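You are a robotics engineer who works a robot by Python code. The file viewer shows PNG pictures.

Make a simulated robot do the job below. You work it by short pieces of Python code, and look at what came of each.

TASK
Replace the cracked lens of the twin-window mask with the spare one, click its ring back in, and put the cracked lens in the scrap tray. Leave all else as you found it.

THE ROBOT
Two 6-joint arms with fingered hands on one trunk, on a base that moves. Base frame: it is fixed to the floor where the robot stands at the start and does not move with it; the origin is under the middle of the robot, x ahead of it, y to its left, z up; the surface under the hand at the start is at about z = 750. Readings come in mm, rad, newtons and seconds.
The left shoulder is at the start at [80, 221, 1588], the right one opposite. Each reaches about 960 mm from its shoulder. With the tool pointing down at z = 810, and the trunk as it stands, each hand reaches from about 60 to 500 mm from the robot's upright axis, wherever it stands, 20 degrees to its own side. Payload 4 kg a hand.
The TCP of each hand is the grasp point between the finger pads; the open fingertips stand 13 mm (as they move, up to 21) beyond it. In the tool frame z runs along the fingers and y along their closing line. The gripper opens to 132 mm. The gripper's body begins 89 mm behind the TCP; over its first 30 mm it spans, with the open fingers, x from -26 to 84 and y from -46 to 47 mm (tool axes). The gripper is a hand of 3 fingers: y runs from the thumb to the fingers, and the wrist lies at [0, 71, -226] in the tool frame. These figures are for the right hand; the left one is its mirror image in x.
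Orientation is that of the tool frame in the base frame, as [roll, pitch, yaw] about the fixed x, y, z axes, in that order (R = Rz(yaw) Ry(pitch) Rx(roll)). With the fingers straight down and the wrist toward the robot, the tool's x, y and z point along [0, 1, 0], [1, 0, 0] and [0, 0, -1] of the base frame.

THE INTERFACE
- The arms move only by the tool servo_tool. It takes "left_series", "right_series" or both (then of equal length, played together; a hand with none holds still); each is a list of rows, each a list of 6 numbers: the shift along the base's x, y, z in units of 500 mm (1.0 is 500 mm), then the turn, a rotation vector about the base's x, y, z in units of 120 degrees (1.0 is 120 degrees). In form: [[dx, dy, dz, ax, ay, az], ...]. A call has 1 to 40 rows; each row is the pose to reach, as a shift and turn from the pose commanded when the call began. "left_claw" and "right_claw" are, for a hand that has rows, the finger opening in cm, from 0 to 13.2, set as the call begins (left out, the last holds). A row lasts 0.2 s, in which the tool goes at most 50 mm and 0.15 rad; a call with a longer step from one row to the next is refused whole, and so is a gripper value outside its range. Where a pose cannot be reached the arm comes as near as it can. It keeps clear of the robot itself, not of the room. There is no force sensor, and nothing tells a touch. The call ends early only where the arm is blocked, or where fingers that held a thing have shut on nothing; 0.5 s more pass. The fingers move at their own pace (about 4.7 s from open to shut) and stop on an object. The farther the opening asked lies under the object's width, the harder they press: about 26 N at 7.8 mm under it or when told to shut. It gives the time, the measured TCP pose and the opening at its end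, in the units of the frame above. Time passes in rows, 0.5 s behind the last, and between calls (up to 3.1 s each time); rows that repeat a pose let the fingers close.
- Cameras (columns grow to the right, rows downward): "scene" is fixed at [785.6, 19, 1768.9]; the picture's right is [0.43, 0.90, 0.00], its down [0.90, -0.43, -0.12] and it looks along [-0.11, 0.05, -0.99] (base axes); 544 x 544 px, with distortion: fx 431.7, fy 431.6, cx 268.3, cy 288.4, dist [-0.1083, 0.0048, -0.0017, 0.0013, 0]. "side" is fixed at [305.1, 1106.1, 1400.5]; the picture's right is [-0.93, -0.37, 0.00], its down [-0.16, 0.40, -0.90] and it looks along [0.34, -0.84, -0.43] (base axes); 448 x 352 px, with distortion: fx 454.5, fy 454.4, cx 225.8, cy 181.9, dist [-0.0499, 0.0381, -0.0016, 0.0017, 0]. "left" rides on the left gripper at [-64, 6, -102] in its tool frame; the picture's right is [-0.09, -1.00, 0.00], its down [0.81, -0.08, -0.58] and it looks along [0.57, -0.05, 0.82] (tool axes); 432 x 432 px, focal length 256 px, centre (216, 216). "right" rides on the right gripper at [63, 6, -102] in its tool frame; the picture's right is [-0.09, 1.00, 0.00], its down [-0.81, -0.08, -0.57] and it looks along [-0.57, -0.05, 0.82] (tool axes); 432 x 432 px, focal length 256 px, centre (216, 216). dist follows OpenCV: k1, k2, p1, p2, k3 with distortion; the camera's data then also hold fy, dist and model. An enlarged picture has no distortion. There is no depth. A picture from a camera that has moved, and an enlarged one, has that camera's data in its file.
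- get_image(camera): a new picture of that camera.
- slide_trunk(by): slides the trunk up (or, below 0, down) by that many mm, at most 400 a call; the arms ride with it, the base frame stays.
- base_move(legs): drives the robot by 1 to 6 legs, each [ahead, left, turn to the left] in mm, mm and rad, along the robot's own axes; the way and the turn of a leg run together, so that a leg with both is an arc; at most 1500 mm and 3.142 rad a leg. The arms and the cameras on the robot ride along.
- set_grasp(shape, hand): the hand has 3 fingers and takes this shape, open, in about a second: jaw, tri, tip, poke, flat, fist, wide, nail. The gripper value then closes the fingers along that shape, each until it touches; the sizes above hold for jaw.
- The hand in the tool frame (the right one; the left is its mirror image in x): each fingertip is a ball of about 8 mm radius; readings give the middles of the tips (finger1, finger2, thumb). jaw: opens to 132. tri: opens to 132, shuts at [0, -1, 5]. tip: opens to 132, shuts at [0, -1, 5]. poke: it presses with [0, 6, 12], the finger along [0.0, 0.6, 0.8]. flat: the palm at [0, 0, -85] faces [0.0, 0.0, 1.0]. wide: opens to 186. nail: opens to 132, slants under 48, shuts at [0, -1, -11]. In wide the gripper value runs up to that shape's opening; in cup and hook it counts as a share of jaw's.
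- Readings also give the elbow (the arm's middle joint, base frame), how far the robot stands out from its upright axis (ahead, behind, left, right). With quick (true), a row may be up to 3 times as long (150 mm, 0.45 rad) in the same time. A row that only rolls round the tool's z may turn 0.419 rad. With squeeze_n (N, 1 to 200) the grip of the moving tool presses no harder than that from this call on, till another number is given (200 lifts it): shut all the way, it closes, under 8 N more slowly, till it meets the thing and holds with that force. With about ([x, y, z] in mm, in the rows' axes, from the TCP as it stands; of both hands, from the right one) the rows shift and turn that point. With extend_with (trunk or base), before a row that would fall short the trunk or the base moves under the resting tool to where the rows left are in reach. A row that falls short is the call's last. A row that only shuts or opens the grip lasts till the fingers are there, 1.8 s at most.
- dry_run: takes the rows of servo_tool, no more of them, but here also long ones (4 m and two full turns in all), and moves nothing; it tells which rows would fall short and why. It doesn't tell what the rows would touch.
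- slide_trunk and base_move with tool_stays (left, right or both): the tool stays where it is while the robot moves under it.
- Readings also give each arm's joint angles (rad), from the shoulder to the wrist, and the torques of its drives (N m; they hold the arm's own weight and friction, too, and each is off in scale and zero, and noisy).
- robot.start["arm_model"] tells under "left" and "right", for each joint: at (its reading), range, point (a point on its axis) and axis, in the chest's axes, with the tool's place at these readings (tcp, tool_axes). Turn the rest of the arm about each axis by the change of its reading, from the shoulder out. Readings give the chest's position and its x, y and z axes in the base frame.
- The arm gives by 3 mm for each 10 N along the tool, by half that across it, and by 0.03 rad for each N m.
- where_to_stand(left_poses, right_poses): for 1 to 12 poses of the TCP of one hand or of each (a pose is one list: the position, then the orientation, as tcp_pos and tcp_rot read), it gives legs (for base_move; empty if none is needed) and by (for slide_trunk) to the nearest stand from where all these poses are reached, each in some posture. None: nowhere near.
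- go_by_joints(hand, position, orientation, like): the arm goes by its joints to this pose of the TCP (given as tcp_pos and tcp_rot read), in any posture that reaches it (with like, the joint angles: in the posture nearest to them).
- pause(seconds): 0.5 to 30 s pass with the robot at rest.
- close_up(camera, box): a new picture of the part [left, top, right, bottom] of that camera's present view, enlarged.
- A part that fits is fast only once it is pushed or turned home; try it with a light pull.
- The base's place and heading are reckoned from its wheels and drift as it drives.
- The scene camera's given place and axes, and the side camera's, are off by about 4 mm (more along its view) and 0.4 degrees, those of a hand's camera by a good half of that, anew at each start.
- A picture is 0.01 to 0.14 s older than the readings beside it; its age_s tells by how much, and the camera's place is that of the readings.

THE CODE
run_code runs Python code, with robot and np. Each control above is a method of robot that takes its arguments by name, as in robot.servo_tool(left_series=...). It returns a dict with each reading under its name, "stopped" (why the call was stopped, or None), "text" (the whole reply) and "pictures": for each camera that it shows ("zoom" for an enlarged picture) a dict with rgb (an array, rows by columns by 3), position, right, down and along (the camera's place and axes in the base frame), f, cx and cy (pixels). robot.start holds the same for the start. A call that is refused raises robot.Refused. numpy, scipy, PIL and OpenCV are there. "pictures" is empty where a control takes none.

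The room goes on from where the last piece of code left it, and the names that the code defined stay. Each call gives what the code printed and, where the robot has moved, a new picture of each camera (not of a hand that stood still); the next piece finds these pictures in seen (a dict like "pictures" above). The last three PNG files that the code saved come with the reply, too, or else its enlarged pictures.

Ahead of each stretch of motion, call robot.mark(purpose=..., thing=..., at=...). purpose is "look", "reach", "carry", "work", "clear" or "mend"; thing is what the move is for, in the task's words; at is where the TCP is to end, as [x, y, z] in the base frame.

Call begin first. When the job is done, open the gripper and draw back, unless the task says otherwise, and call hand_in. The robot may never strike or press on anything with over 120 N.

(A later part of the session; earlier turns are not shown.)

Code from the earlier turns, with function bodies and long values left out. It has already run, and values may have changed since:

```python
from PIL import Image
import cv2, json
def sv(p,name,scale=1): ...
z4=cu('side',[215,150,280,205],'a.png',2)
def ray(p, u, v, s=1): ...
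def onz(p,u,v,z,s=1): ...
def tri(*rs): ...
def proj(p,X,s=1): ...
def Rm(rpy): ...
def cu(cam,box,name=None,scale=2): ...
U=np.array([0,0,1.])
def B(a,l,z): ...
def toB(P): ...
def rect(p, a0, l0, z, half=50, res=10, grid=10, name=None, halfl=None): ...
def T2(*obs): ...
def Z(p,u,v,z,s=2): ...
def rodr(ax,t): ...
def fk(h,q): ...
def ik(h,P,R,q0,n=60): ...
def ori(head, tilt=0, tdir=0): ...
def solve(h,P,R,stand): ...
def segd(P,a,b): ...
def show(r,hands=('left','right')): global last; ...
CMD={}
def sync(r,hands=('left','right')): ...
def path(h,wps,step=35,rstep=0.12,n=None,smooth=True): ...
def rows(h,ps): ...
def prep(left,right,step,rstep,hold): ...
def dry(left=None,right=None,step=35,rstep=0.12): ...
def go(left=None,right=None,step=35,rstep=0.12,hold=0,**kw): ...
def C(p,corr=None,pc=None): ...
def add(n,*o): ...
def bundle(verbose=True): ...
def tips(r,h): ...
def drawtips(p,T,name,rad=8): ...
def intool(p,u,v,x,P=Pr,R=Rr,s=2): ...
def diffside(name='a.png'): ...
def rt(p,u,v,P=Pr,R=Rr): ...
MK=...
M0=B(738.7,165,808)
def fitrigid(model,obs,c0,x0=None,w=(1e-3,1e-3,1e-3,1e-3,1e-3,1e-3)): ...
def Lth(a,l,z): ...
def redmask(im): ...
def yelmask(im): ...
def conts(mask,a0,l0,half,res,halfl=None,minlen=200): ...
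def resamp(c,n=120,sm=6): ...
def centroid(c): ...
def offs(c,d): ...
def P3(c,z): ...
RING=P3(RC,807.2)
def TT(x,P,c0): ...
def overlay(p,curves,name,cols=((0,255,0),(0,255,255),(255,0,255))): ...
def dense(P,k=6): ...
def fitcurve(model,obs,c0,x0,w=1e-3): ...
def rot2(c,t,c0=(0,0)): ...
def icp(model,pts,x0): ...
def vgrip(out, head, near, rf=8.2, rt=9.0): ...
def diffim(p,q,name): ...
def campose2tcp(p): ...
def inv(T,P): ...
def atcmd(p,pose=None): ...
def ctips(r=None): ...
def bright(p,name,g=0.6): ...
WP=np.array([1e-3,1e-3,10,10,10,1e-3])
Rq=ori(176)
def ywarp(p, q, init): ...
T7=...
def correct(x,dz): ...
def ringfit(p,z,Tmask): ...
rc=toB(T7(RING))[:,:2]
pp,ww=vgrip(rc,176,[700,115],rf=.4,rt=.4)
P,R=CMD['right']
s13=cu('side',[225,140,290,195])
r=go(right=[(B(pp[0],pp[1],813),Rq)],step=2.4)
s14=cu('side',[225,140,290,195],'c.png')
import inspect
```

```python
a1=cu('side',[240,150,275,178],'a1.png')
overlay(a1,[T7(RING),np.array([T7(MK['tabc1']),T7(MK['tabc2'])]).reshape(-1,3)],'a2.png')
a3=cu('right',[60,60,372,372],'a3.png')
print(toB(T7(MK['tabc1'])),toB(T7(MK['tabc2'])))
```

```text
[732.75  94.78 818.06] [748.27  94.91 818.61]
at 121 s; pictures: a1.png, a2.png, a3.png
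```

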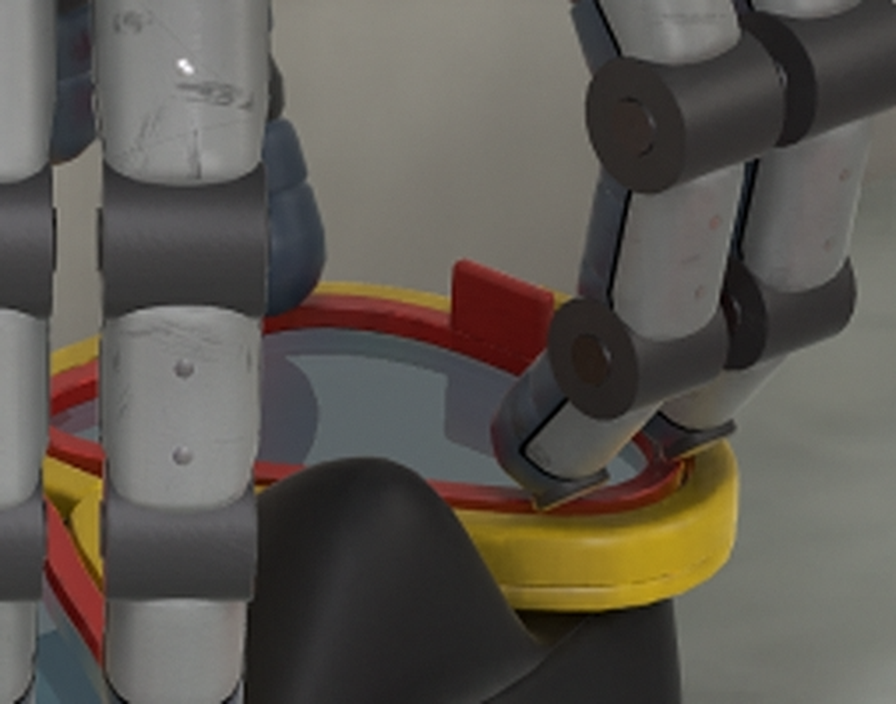

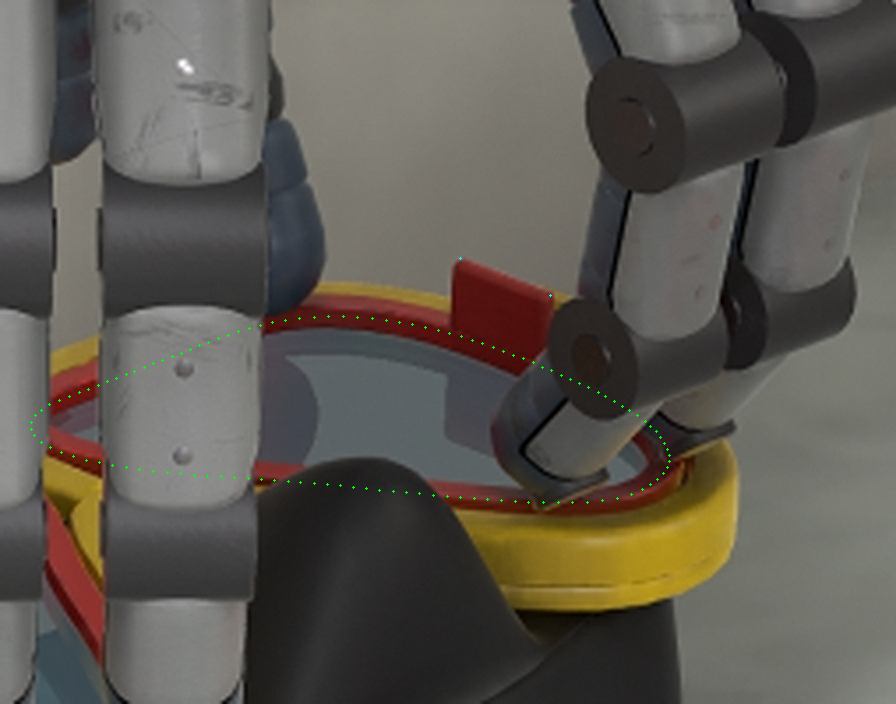

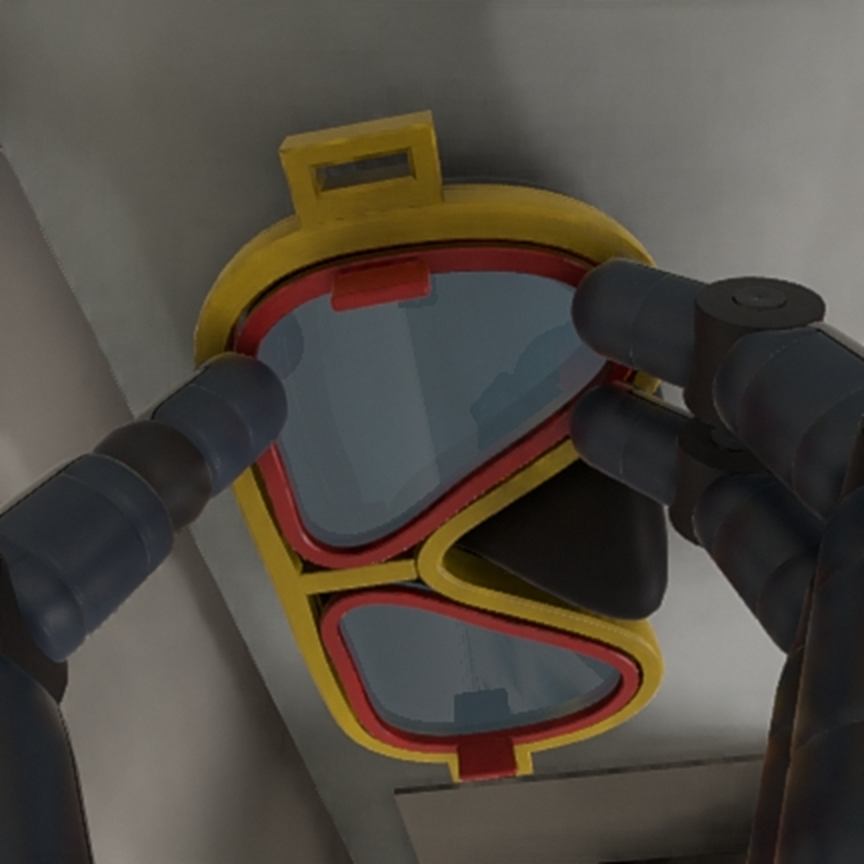

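```python
Rp=ori(90)
path=[(B(737.3,113,832),Rq),(B(739,106,842),ori(140)),(B(740.6,95.3,838),Rp)]
print(dry(None,path))
robot.mark(purpose='reach',thing='tab of the ring',at=B(740.6,95.3,821).tolist())
r=go(right=path,step=20,rstep=.2) if False else None
ps=prep(None,path,20,.14,0);print(len(ps['right']))
```

```text
Traceback (most recent call last):
  File "code89", line 3, in <module>
    print(dry(None,path))
          ~~~^^^^^^^^^^^
  File "code17", line 26, in dry
    ps=prep(left,right,step,rstep,0)
  File "code17", line 21, in prep
    ps={h:path(h,v,step,rstep) for h,v in w.items()}
          ~~~~^^^^^^^^^^^^^^^^
TypeError: 'list' object is not callable
at 121 s; pictures: none, as the robot has not moved
```

```python
import linecache
src=''.join(linecache.getlines('code17'))
print(src)
```

```text
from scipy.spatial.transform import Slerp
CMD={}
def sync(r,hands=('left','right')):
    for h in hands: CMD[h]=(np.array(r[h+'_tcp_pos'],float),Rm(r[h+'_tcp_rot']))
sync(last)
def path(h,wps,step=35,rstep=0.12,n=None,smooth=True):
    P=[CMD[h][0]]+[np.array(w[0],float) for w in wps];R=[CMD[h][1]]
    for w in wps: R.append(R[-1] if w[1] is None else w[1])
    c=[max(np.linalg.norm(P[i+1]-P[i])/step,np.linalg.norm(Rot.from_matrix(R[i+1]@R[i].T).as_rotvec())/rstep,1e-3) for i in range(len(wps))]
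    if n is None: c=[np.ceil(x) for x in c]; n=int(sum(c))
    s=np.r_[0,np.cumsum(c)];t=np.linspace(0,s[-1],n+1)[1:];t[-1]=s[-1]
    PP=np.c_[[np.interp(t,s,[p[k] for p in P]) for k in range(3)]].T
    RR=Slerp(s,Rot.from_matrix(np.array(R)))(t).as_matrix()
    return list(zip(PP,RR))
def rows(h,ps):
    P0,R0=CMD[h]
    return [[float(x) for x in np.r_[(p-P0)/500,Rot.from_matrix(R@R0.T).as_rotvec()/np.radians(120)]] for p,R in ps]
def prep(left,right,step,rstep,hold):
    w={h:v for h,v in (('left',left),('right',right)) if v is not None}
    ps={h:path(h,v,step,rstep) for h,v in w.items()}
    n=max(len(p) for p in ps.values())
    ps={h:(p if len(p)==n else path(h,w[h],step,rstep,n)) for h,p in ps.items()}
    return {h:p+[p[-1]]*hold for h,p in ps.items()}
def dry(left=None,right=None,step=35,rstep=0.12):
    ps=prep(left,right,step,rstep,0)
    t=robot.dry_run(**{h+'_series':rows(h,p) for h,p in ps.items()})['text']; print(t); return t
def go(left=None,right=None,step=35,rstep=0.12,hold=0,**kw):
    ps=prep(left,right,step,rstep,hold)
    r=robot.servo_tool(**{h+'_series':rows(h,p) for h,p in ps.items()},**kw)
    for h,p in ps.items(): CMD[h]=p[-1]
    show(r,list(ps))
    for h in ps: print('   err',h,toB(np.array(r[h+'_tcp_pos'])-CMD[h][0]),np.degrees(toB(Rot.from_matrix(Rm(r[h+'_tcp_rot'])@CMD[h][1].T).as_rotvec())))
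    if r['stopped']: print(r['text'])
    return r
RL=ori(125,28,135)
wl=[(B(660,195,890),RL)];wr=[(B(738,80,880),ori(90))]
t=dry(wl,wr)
at 121 s; pictures: none, as the robot has not moved
```

```python
exec(src[src.index('def path('):src.index('def rows(')])
wp=[(B(737.3,113,832),Rq),(B(739,106,842),ori(140)),(B(740.6,95.3,840),Rp)]
t=dry(None,wp,20,.3)
if t.startswith('every row'):
    robot.mark(purpose='reach',thing='tab of the ring',at=B(740.6,95.3,821).tolist())
    r=go(right=wp,step=20,rstep=.3)
    b1=cu('side',[240,150,275,178],'b1.png')
    overlay(b1,[T7(RING),np.array([T7(MK['tabc1']),T7(MK['tabc2'])]).reshape(-1,3)],'b1.png')
    b2=cu('right',[60,60,372,372],'b2.png')
    overlay(b2,[T7(RING),np.array([T7(MK['tabc1']),T7(MK['tabc2'])]).reshape(-1,3)],'b3.png')
```

```text
every row is in reach
right fingertips at the last pose, as now bent (base frame): [[722.0, -163.0, 835.0], [744.0, -172.0, 835.0], [708.0, -227.0, 836.0]]
Traceback (most recent call last):
  File "code91", line 6, in <module>
    r=go(right=wp,step=20,rstep=.3)
  File "code17", line 30, in go
    r=robot.servo_tool(**{h+'_series':rows(h,p) for h,p in ps.items()},**kw)
Refused: row 2 steps farther than a row can; nothing moved
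at 121 s; pictures: scene, side
```

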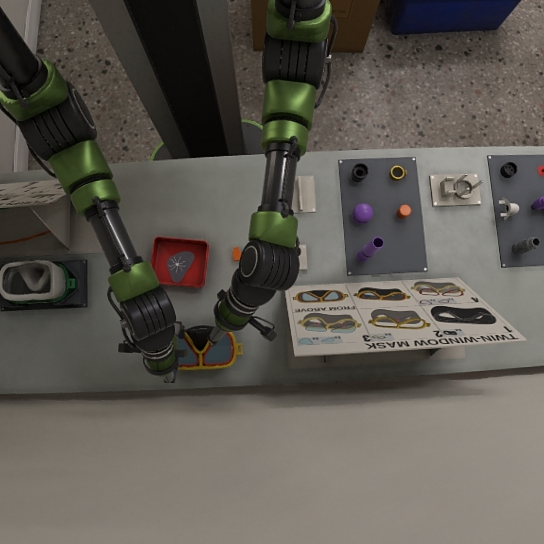

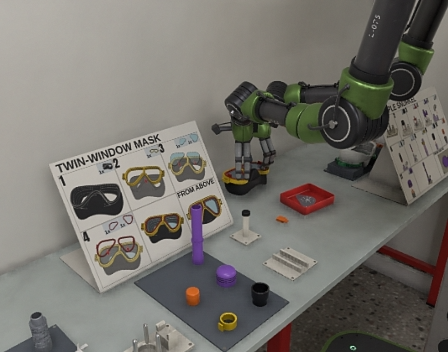

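```python
r=go(right=wp,step=20,rstep=.145)
b1=cu('side',[240,150,275,178],'b1.png')
overlay(b1,[T7(RING),np.array([T7(MK['tabc1']),T7(MK['tabc2'])]).reshape(-1,3)],'b1.png')
b2=cu('right',[60,60,372,372],'b2.png')
overlay(b2,[T7(RING),np.array([T7(MK['tabc1']),T7(MK['tabc2'])]).reshape(-1,3)],'b3.png')
```

```text
stopped: None t 124.1 base [212.8, 89.6, -0.182] chest [216.2, 86.3, 1502.4]
right B [741.18  95.2  839.2 ] head 90.3 z [0.008, 0.003, -1.0] w 47.3 jaw [[12.2, 32.1, 6.6], [-12.3, 32.2, 5.1], [-0.8, -33.1, 3.3]]
   q [-0.209, 0.344, 0.0, 1.061, -0.637, -1.695, -1.138] tq [1.01, 14.43, 0.66, 6.04, -0.55, -0.4, -0.07]
   err right [ 0.58 -0.1  -0.8 ] [ 0.15 -0.46  0.32]
at 124 s; pictures: scene, right, side, b1.png, b2.png, b3.png
```

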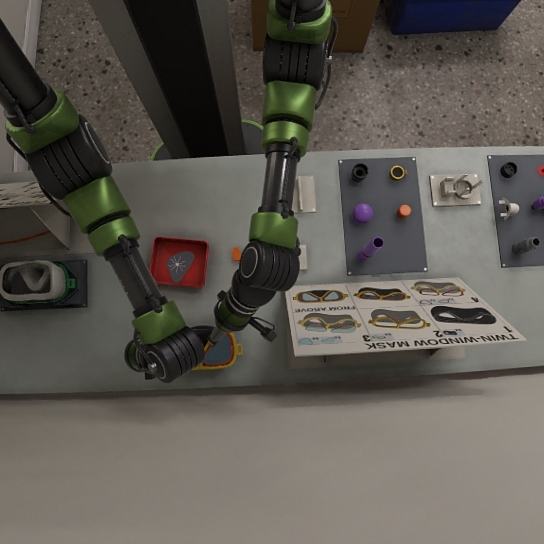

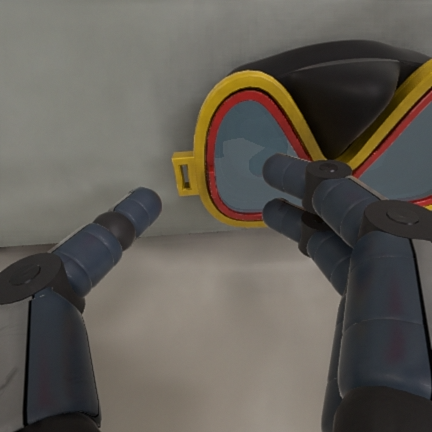

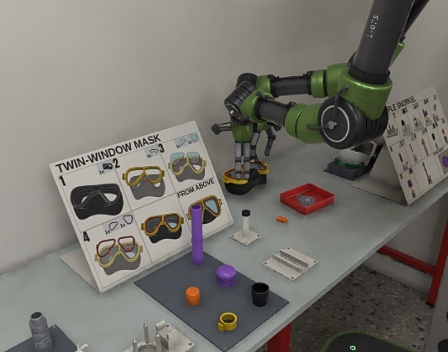

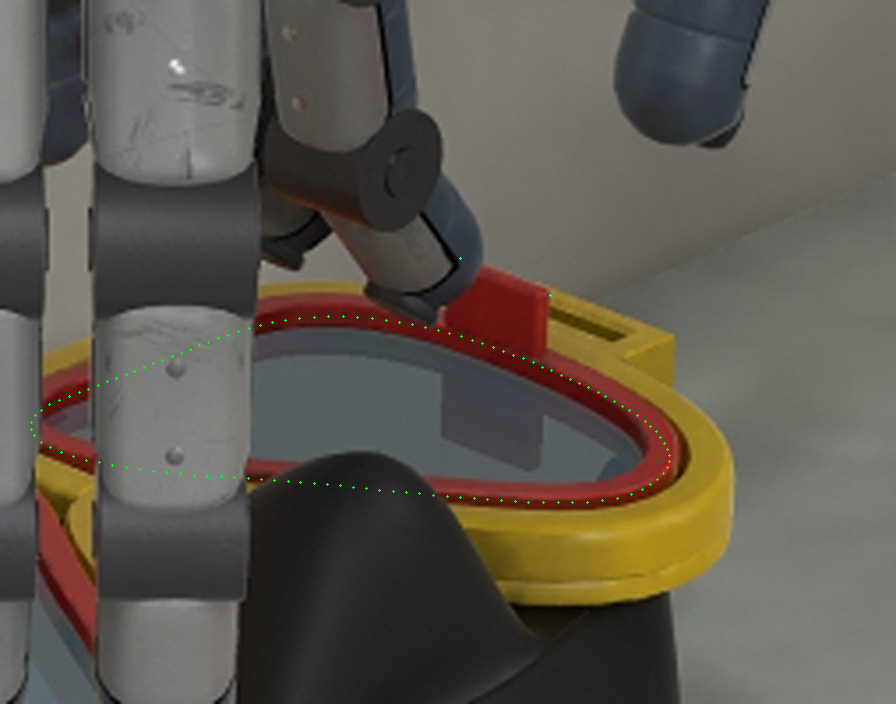

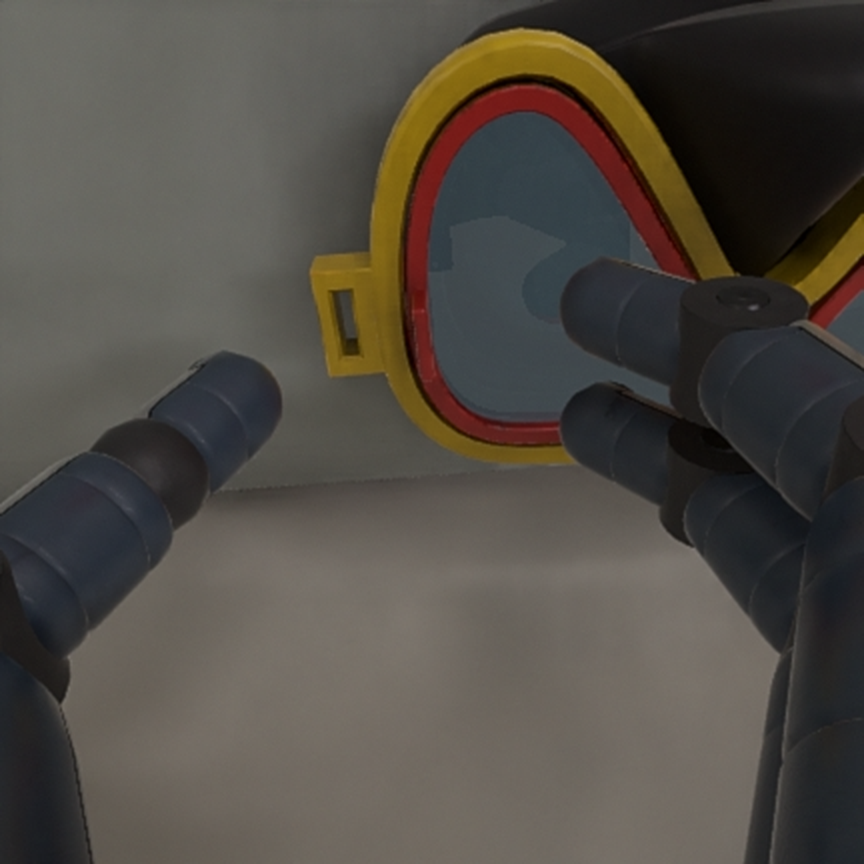

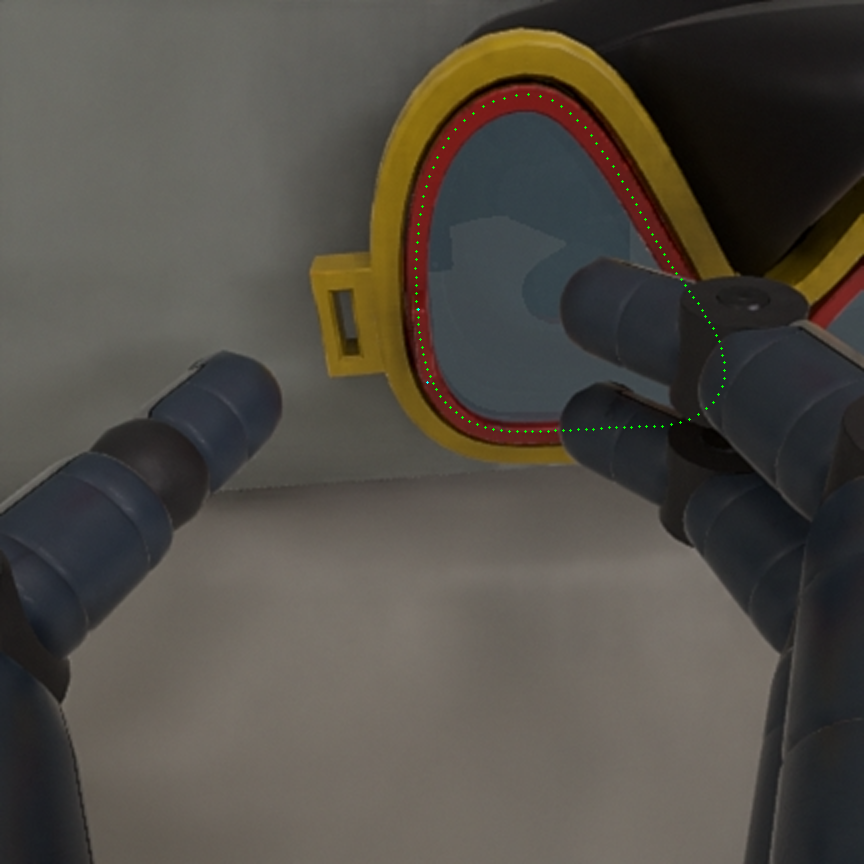

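```python
z4b=cu('side',[215,150,280,205])
a=np.asarray(z4['rgb']);b=np.asarray(z4b['rgb']);print(a.shape)
crop=lambda x:cv2.resize(x[50:190,150:400].astype(np.uint8),None,fx=3.6,fy=3.6,interpolation=cv2.INTER_CUBIC)
Image.fromarray(np.vstack([crop(a),crop(b)])).save('c1.png')
diffside('c2.png')
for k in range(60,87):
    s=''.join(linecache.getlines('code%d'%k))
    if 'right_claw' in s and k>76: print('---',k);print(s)
```

```text
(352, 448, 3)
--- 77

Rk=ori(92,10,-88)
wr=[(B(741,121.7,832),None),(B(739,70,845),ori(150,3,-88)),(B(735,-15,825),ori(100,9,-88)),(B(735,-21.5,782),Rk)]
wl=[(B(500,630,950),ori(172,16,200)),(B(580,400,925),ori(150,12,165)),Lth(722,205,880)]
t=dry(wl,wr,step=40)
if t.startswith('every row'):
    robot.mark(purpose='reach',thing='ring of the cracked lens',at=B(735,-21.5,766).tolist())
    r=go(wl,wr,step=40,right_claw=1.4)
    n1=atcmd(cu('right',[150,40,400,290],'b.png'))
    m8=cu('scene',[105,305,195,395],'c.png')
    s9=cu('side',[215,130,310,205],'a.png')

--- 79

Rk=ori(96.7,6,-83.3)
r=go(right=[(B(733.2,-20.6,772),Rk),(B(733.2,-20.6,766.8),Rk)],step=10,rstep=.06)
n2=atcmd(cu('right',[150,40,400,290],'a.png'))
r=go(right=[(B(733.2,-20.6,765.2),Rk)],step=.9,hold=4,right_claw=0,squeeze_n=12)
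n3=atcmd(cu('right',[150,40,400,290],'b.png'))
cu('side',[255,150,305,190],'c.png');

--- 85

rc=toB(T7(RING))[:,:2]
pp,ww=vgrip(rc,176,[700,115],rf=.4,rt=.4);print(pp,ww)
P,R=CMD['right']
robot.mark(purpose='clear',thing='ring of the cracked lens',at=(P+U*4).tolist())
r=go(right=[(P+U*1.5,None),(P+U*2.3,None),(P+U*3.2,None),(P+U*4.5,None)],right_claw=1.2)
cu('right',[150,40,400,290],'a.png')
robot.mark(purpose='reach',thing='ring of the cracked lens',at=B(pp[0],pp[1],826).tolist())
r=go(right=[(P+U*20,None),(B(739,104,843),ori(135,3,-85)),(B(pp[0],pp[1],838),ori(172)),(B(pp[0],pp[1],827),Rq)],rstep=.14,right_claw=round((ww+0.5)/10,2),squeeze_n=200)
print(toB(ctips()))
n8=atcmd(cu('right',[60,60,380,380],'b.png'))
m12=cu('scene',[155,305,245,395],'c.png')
at 124 s; pictures: c1.png, c2.png
```

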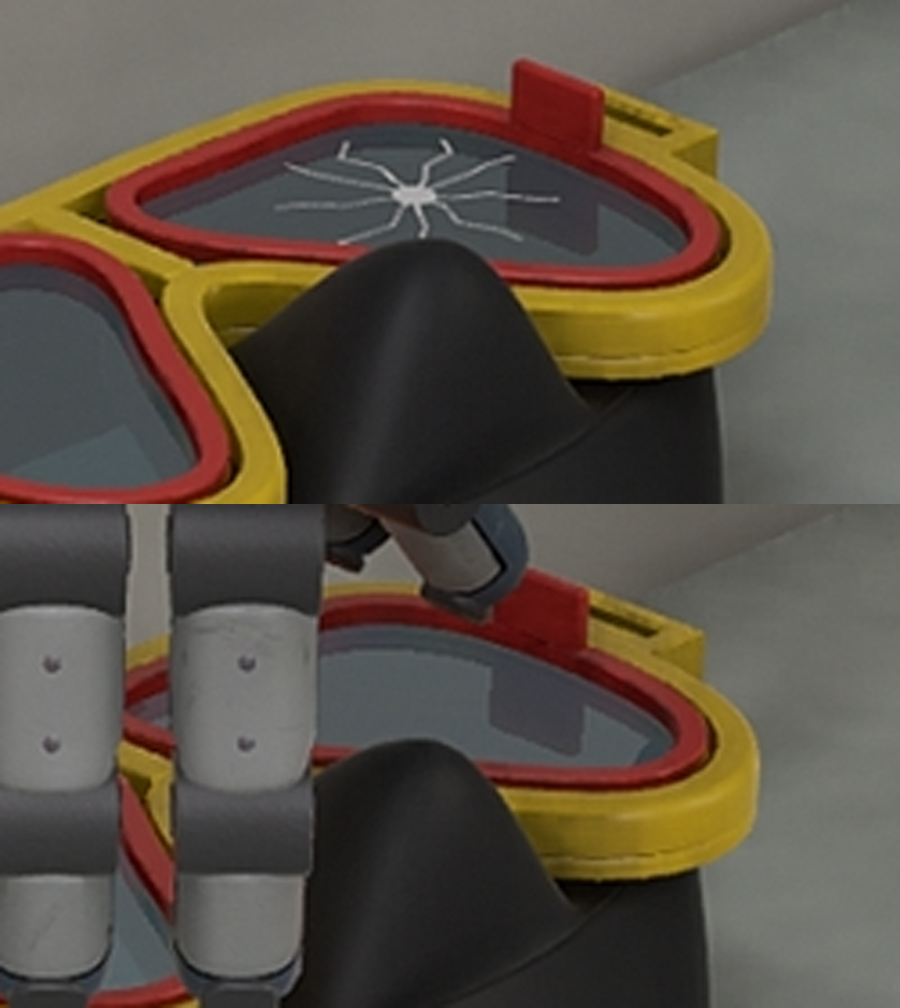

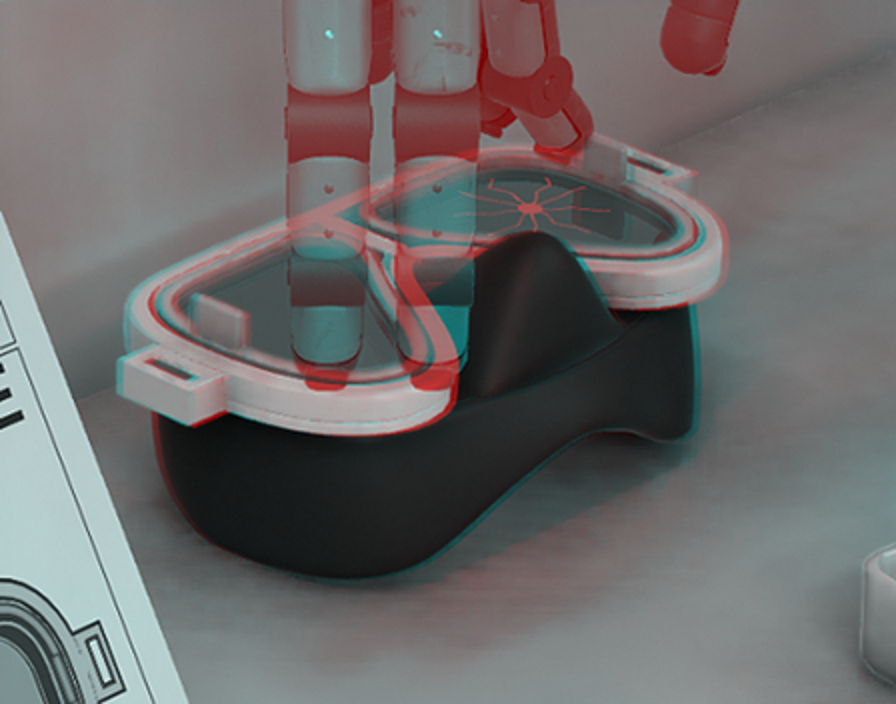

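```python
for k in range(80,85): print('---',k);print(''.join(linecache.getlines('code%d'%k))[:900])
Rk=ori(90,5,-90)
robot.mark(purpose='reach',thing='tab of the ring',at=B(740.2,95.3,821.3).tolist())
r=go(right=[(B(740.1,95.2,823),Rk)],step=3,rstep=.06,right_claw=1.2)
print(toB(tips(r,'right')),toB(ctips()))
d1=cu('right',[150,100,330,280],'d1.png')
overlay(d1,[T7(RING),np.array([T7(MK['tabc1']),T7(MK['tabc2'])]).reshape(-1,3)],'d1.png')
d2=cu('side',[225,140,290,195],'d2.png')
```

```text
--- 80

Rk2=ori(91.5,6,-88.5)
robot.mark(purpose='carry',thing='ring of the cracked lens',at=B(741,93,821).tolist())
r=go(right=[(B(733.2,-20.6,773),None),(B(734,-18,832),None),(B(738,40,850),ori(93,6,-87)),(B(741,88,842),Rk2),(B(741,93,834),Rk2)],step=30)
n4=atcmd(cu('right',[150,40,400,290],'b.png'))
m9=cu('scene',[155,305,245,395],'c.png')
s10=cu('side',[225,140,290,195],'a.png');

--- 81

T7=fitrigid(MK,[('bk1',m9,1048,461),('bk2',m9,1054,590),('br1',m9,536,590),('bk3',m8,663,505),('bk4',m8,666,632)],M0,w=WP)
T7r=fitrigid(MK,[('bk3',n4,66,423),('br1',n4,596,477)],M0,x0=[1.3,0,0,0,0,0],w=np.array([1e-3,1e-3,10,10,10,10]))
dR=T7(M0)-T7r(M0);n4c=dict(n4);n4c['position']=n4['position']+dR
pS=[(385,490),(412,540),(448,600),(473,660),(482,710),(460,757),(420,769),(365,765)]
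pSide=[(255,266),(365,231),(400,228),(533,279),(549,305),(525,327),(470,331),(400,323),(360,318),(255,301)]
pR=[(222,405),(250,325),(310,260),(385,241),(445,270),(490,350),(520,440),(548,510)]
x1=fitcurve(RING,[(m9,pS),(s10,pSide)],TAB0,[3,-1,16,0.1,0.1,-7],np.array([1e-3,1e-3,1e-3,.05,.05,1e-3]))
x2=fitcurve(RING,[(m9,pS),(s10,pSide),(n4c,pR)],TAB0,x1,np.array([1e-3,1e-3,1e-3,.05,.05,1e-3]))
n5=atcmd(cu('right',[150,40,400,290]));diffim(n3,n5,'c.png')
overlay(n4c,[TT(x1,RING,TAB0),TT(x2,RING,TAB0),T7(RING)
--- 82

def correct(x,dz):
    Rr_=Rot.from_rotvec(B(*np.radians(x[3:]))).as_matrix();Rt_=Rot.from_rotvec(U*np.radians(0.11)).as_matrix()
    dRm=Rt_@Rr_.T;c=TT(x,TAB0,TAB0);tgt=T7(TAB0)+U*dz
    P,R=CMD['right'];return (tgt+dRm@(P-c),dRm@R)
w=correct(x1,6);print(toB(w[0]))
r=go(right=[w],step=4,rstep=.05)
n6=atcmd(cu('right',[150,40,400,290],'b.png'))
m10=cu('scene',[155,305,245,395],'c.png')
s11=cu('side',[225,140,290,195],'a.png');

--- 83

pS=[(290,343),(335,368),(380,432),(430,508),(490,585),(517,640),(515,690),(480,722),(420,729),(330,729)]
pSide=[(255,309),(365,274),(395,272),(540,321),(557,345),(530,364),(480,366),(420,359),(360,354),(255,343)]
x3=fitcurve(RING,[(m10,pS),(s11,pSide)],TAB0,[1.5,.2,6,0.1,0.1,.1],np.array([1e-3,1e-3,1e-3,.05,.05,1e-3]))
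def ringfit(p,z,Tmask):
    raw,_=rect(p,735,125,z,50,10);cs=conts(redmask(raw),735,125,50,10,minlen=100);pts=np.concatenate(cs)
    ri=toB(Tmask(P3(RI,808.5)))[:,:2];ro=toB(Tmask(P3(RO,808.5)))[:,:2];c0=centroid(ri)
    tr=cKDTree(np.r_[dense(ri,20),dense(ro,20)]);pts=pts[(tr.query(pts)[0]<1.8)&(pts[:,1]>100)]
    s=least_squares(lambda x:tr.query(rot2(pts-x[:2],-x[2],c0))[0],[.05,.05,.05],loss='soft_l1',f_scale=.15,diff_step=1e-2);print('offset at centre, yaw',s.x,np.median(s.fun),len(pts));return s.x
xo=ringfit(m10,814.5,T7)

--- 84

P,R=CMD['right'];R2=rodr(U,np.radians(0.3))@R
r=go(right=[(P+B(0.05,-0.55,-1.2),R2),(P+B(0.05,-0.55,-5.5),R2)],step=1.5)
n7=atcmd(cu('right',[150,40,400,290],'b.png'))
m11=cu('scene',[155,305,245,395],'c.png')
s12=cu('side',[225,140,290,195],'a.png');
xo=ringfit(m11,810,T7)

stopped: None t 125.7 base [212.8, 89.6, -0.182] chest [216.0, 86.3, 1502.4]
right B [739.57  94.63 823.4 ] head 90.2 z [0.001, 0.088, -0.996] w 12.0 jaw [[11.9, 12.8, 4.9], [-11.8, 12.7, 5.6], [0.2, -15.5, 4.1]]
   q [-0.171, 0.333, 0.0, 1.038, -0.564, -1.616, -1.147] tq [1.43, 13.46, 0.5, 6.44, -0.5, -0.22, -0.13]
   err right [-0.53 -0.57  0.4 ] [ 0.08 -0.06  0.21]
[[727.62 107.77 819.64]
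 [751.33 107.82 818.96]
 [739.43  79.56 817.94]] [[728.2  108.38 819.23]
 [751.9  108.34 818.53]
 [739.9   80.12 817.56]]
at 126 s; pictures: scene, right, side, d1.png, d2.png
```

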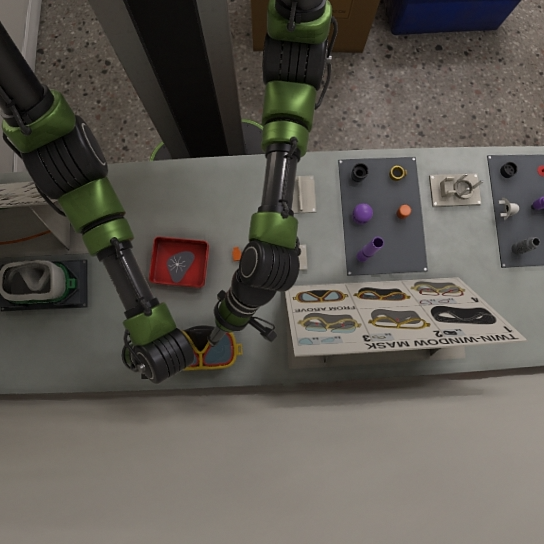

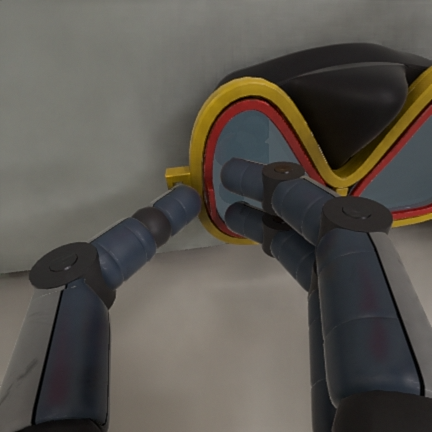

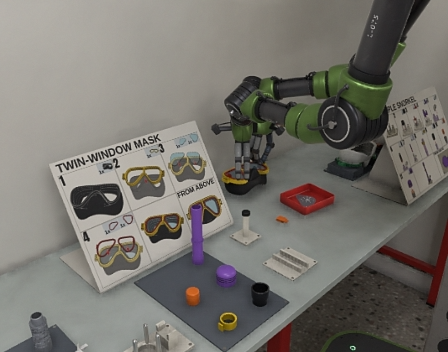

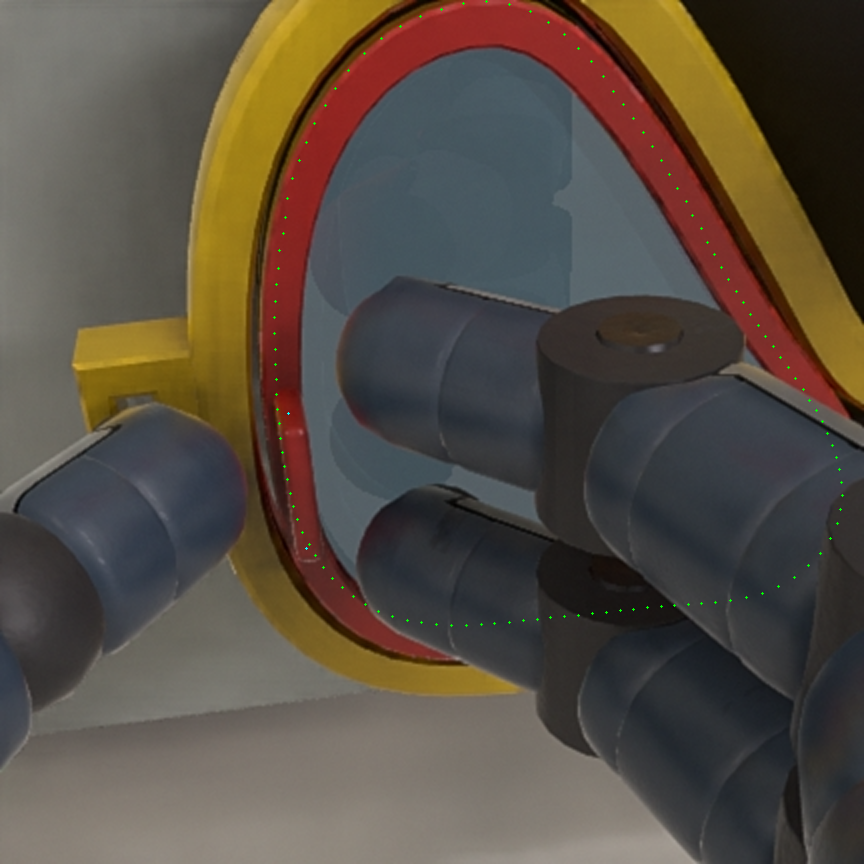

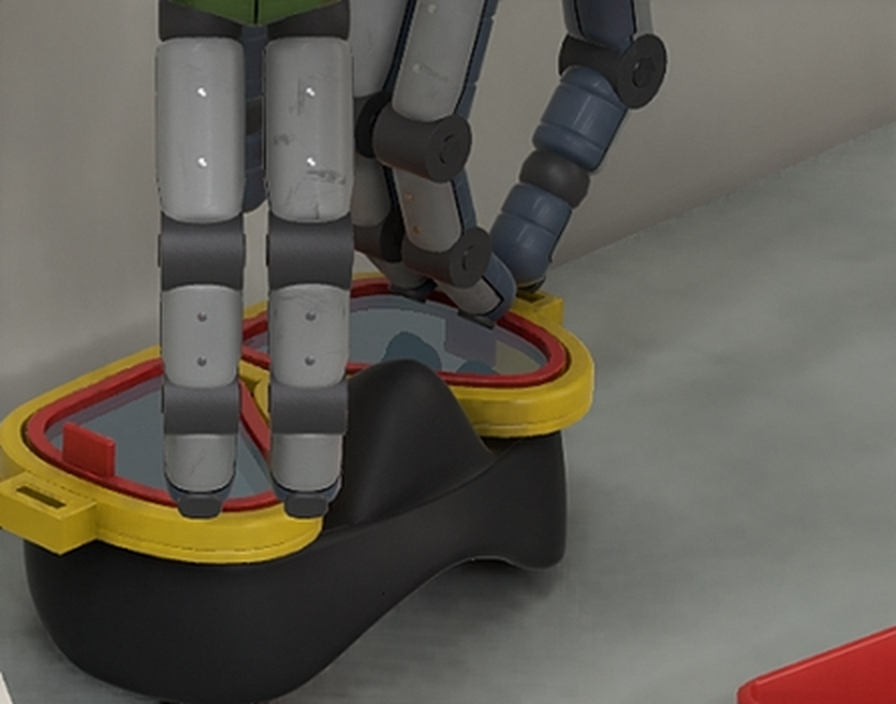

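```python
r=go(right=[(B(740.3,95.3,822.1),Rk)],step=.5,hold=4,right_claw=0,squeeze_n=12)
e0=cu('side',[225,150,290,205],'e0.png');f0=atcmd(cu('right',[150,60,370,280]))
robot.mark(purpose='work',thing='ring of the cracked lens (light pull to check the click)',at=B(740.3,95.8,827).tolist())
r=go(right=[(B(740.3,96.5,827),Rk)],step=2.5)
e1=cu('side',[225,150,290,205],'e1.png');f1=atcmd(cu('right',[150,60,370,280],'f1.png'))
diffim(e0,e1,'e2.png')
```

```text
stopped: None t 127.9 base [212.8, 89.6, -0.182] chest [216.0, 86.3, 1502.4]
right B [741.28  94.16 820.9 ] head 90.2 z [0.001, 0.09, -0.996] w 0.2 jaw [[11.7, 4.8, 4.2], [-12.3, 8.2, 4.5], [0.1, -5.9, 2.4]]
   q [-0.171, 0.337, 0.0, 1.031, -0.562, -1.611, -1.147] tq [1.15, 14.36, 0.21, 6.49, -0.55, -0.22, -0.02]
   err right [ 0.98 -1.14 -1.2 ] [ 0.19 -0.06  0.21]
stopped: None t 129.1 base [212.8, 89.6, -0.182] chest [216.1, 86.3, 1502.4]
right B [739.8   97.44 826.  ] head 90.2 z [0.001, 0.088, -0.996] w 0.2 jaw [[11.7, 4.8, 4.2], [-11.9, 7.2, 4.8], [0.1, -5.8, 2.3]]
   q [-0.175, 0.332, 0.0, 1.054, -0.562, -1.627, -1.15] tq [1.49, 13.81, 0.54, 6.89, -0.59, -0.38, -0.09]
   err right [-0.5   0.94 -1.  ] [ 0.08 -0.06  0.21]
at 129 s; pictures: scene, right, side, e1.png, f1.png, e2.png
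```

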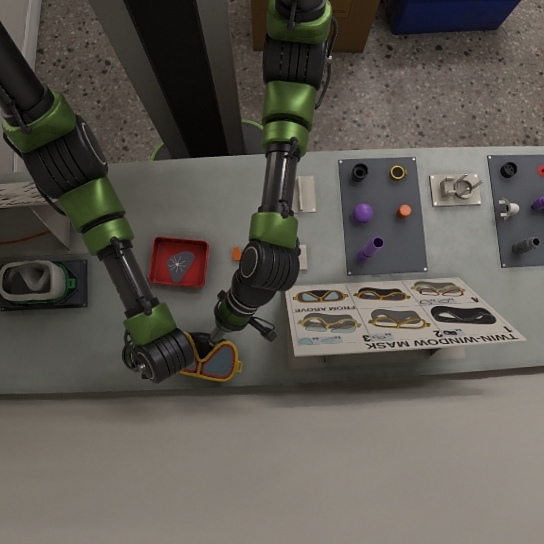

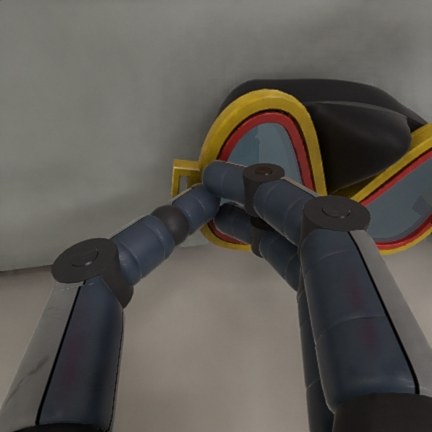

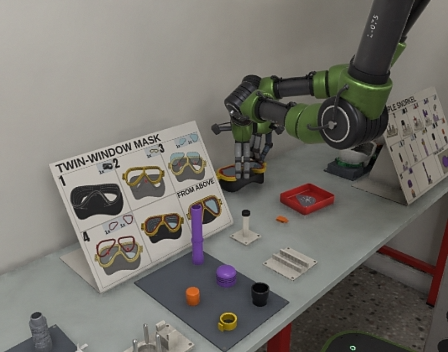

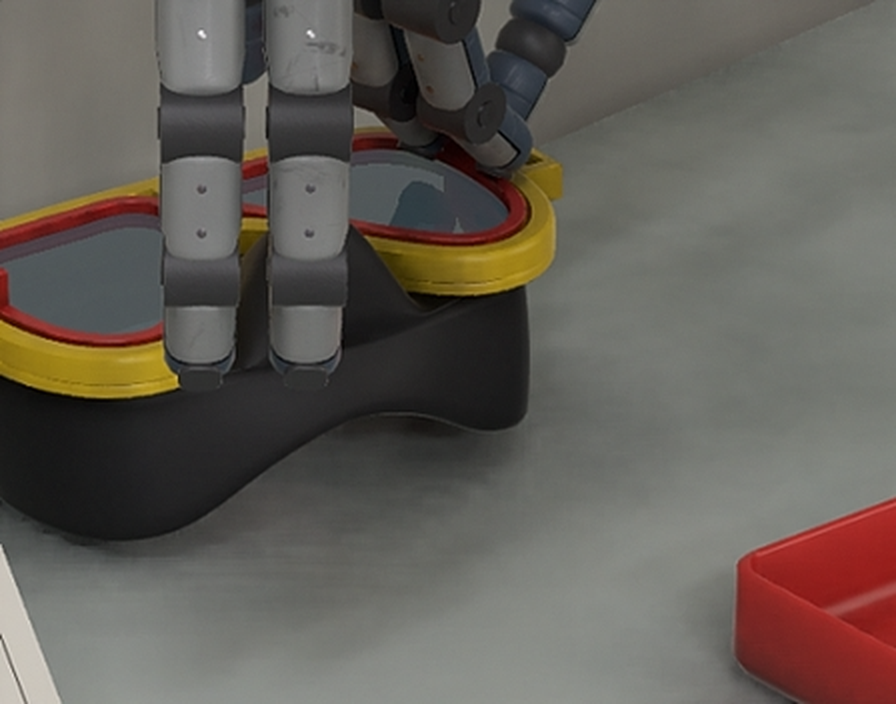

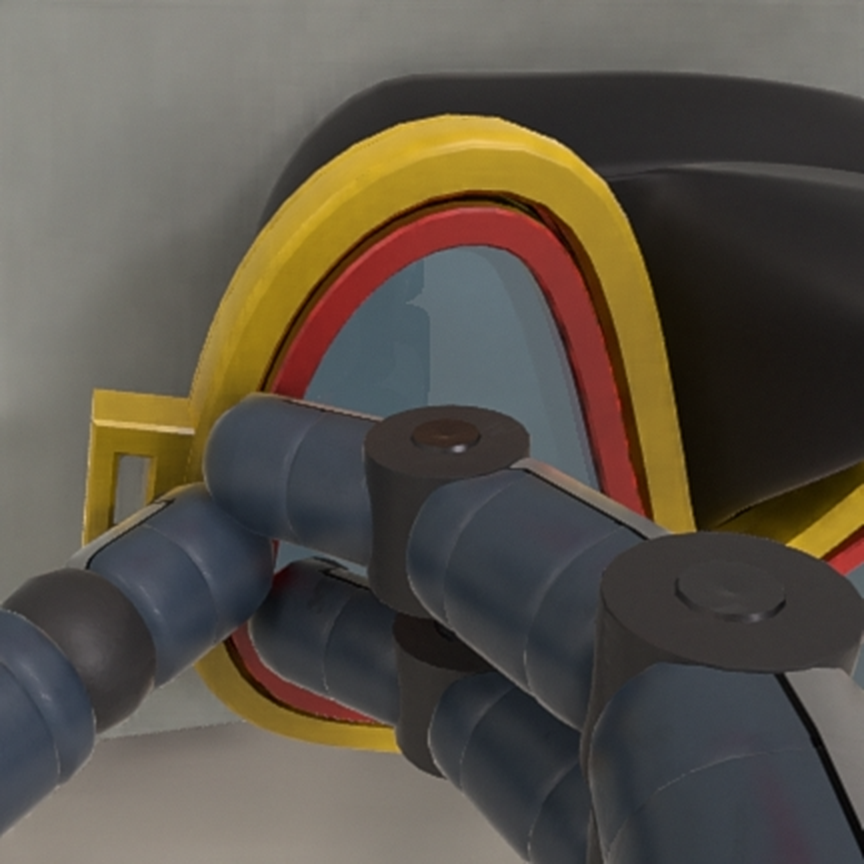

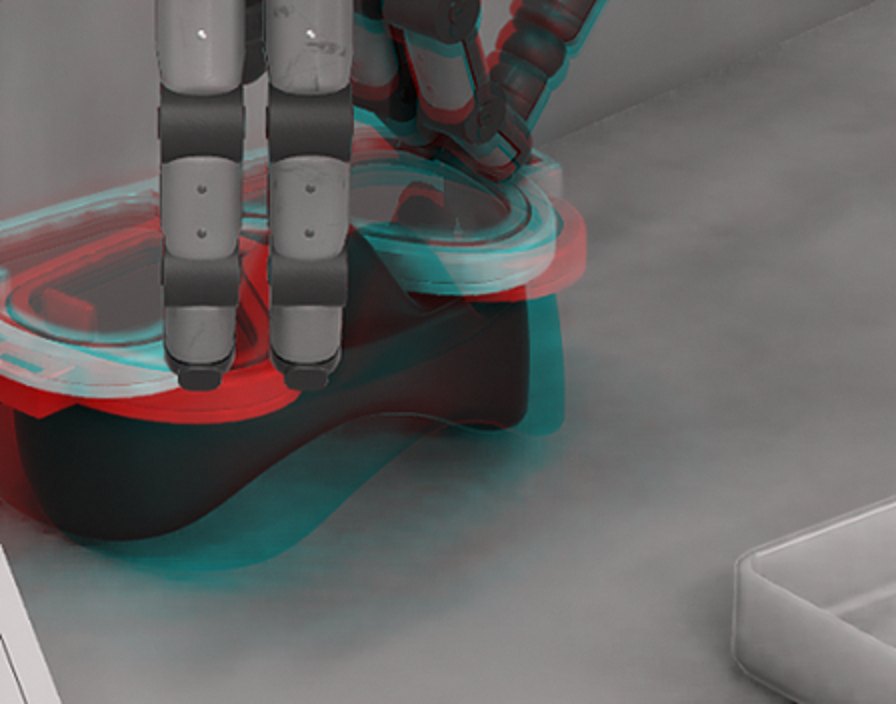

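```python
g1=cu('scene',[165,310,255,400],'g1.png')
g2=cu('side',[205,145,280,205],'g2.png')
g3=atcmd(cu('right',[150,50,432,332],'g3.png'))
print({k:np.round(toB(v),1).tolist() for k,v in MK.items()},toB(M0),WP)
```

```text
{'tabc1': [731.1, 94.6, 818.1], 'tabc2': [746.6, 94.7, 818.6], 'tabg1': [731.6, 235.7, 818.3], 'tabg2': [746.6, 235.9, 819.0], 'bk1': [727.6, 256.8, 806.7], 'bk2': [751.2, 257.0, 807.3], 'bk3': [727.0, 73.1, 807.4], 'bk4': [750.5, 73.1, 808.4], 'br1': [746.3, 161.4, 808.6], 'crack': [743.9, 118.8, 806.4], 'c1': [723.6, 119.1, 806.5], 'c2': [728.8, 105.4, 806.8], 'c3': [726.6, 129.6, 806.6], 'c4': [740.3, 138.8, 806.5], 'c5': [742.7, 98.6, 807.0]} [738.7 165.  808. ] [ 0.  0. 10. 10. 10.  0.]
at 129 s; pictures: g1.png, g2.png, g3.png
```

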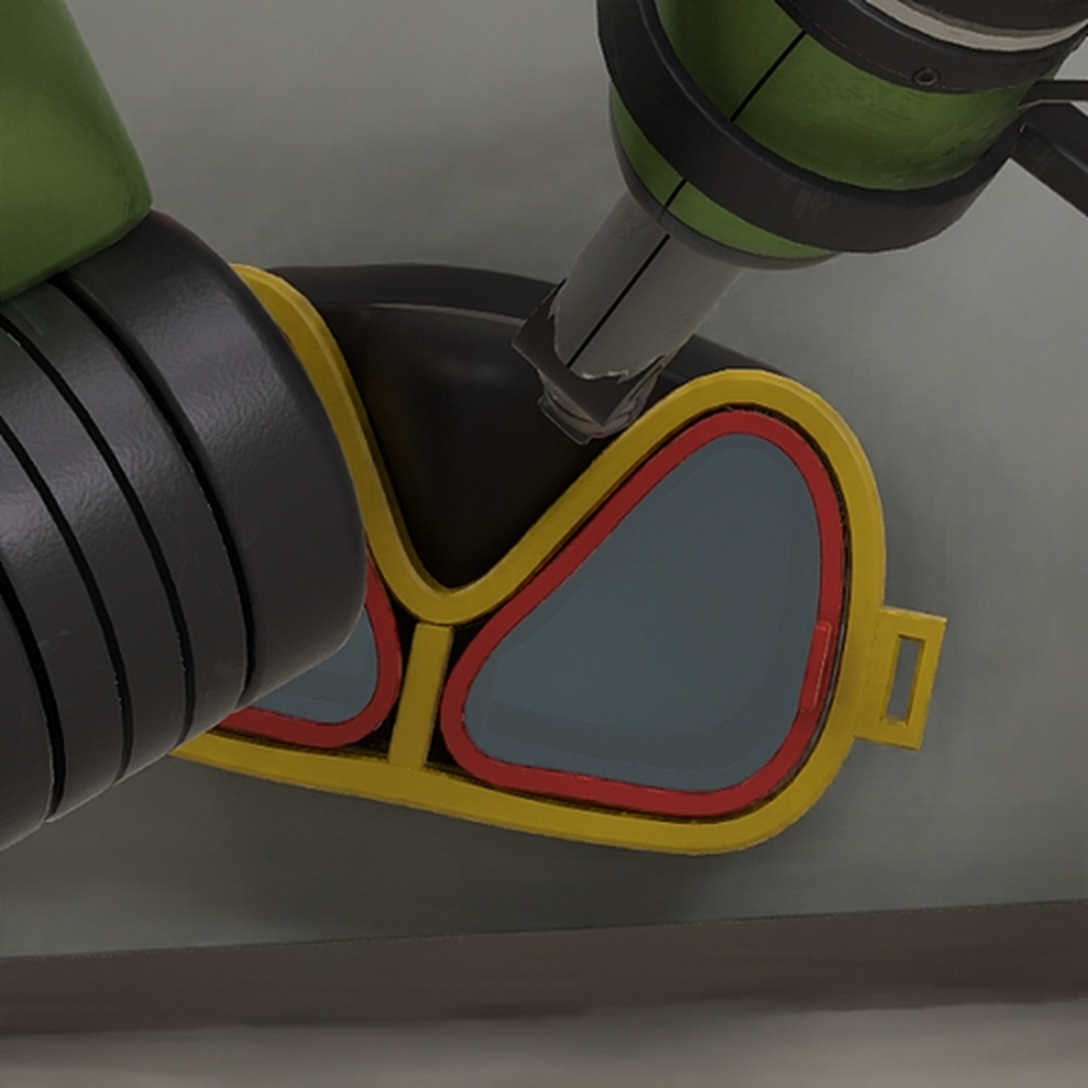

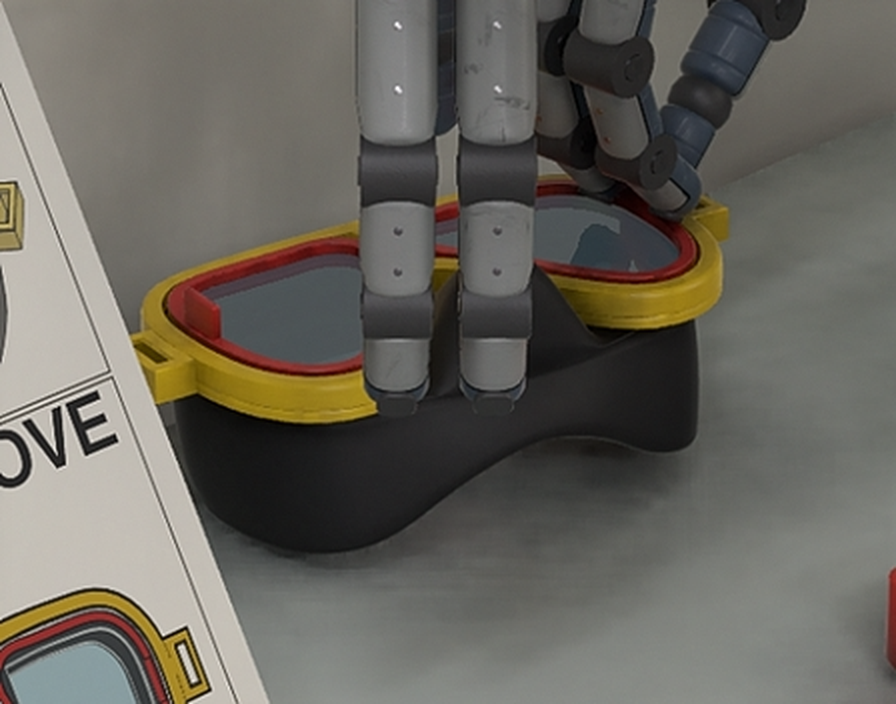

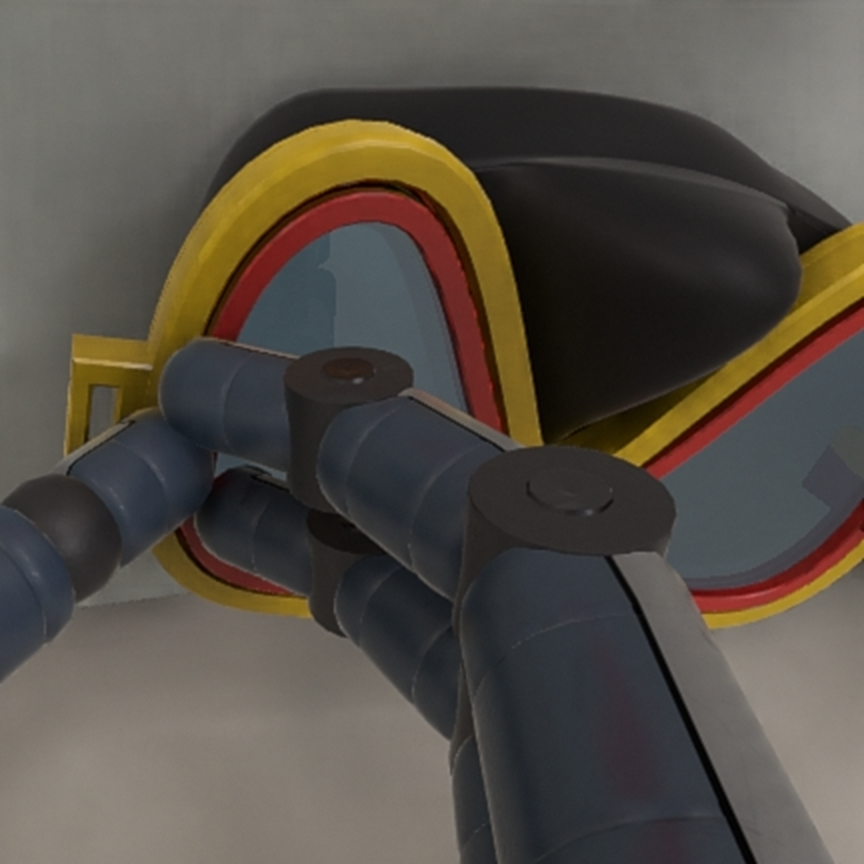

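```python
g4=cu('left',[0,0,432,432],'g4.png')
sv(f0,'f0.png',2)
```

```text
at 129 s; pictures: g4.png, f0.png
```

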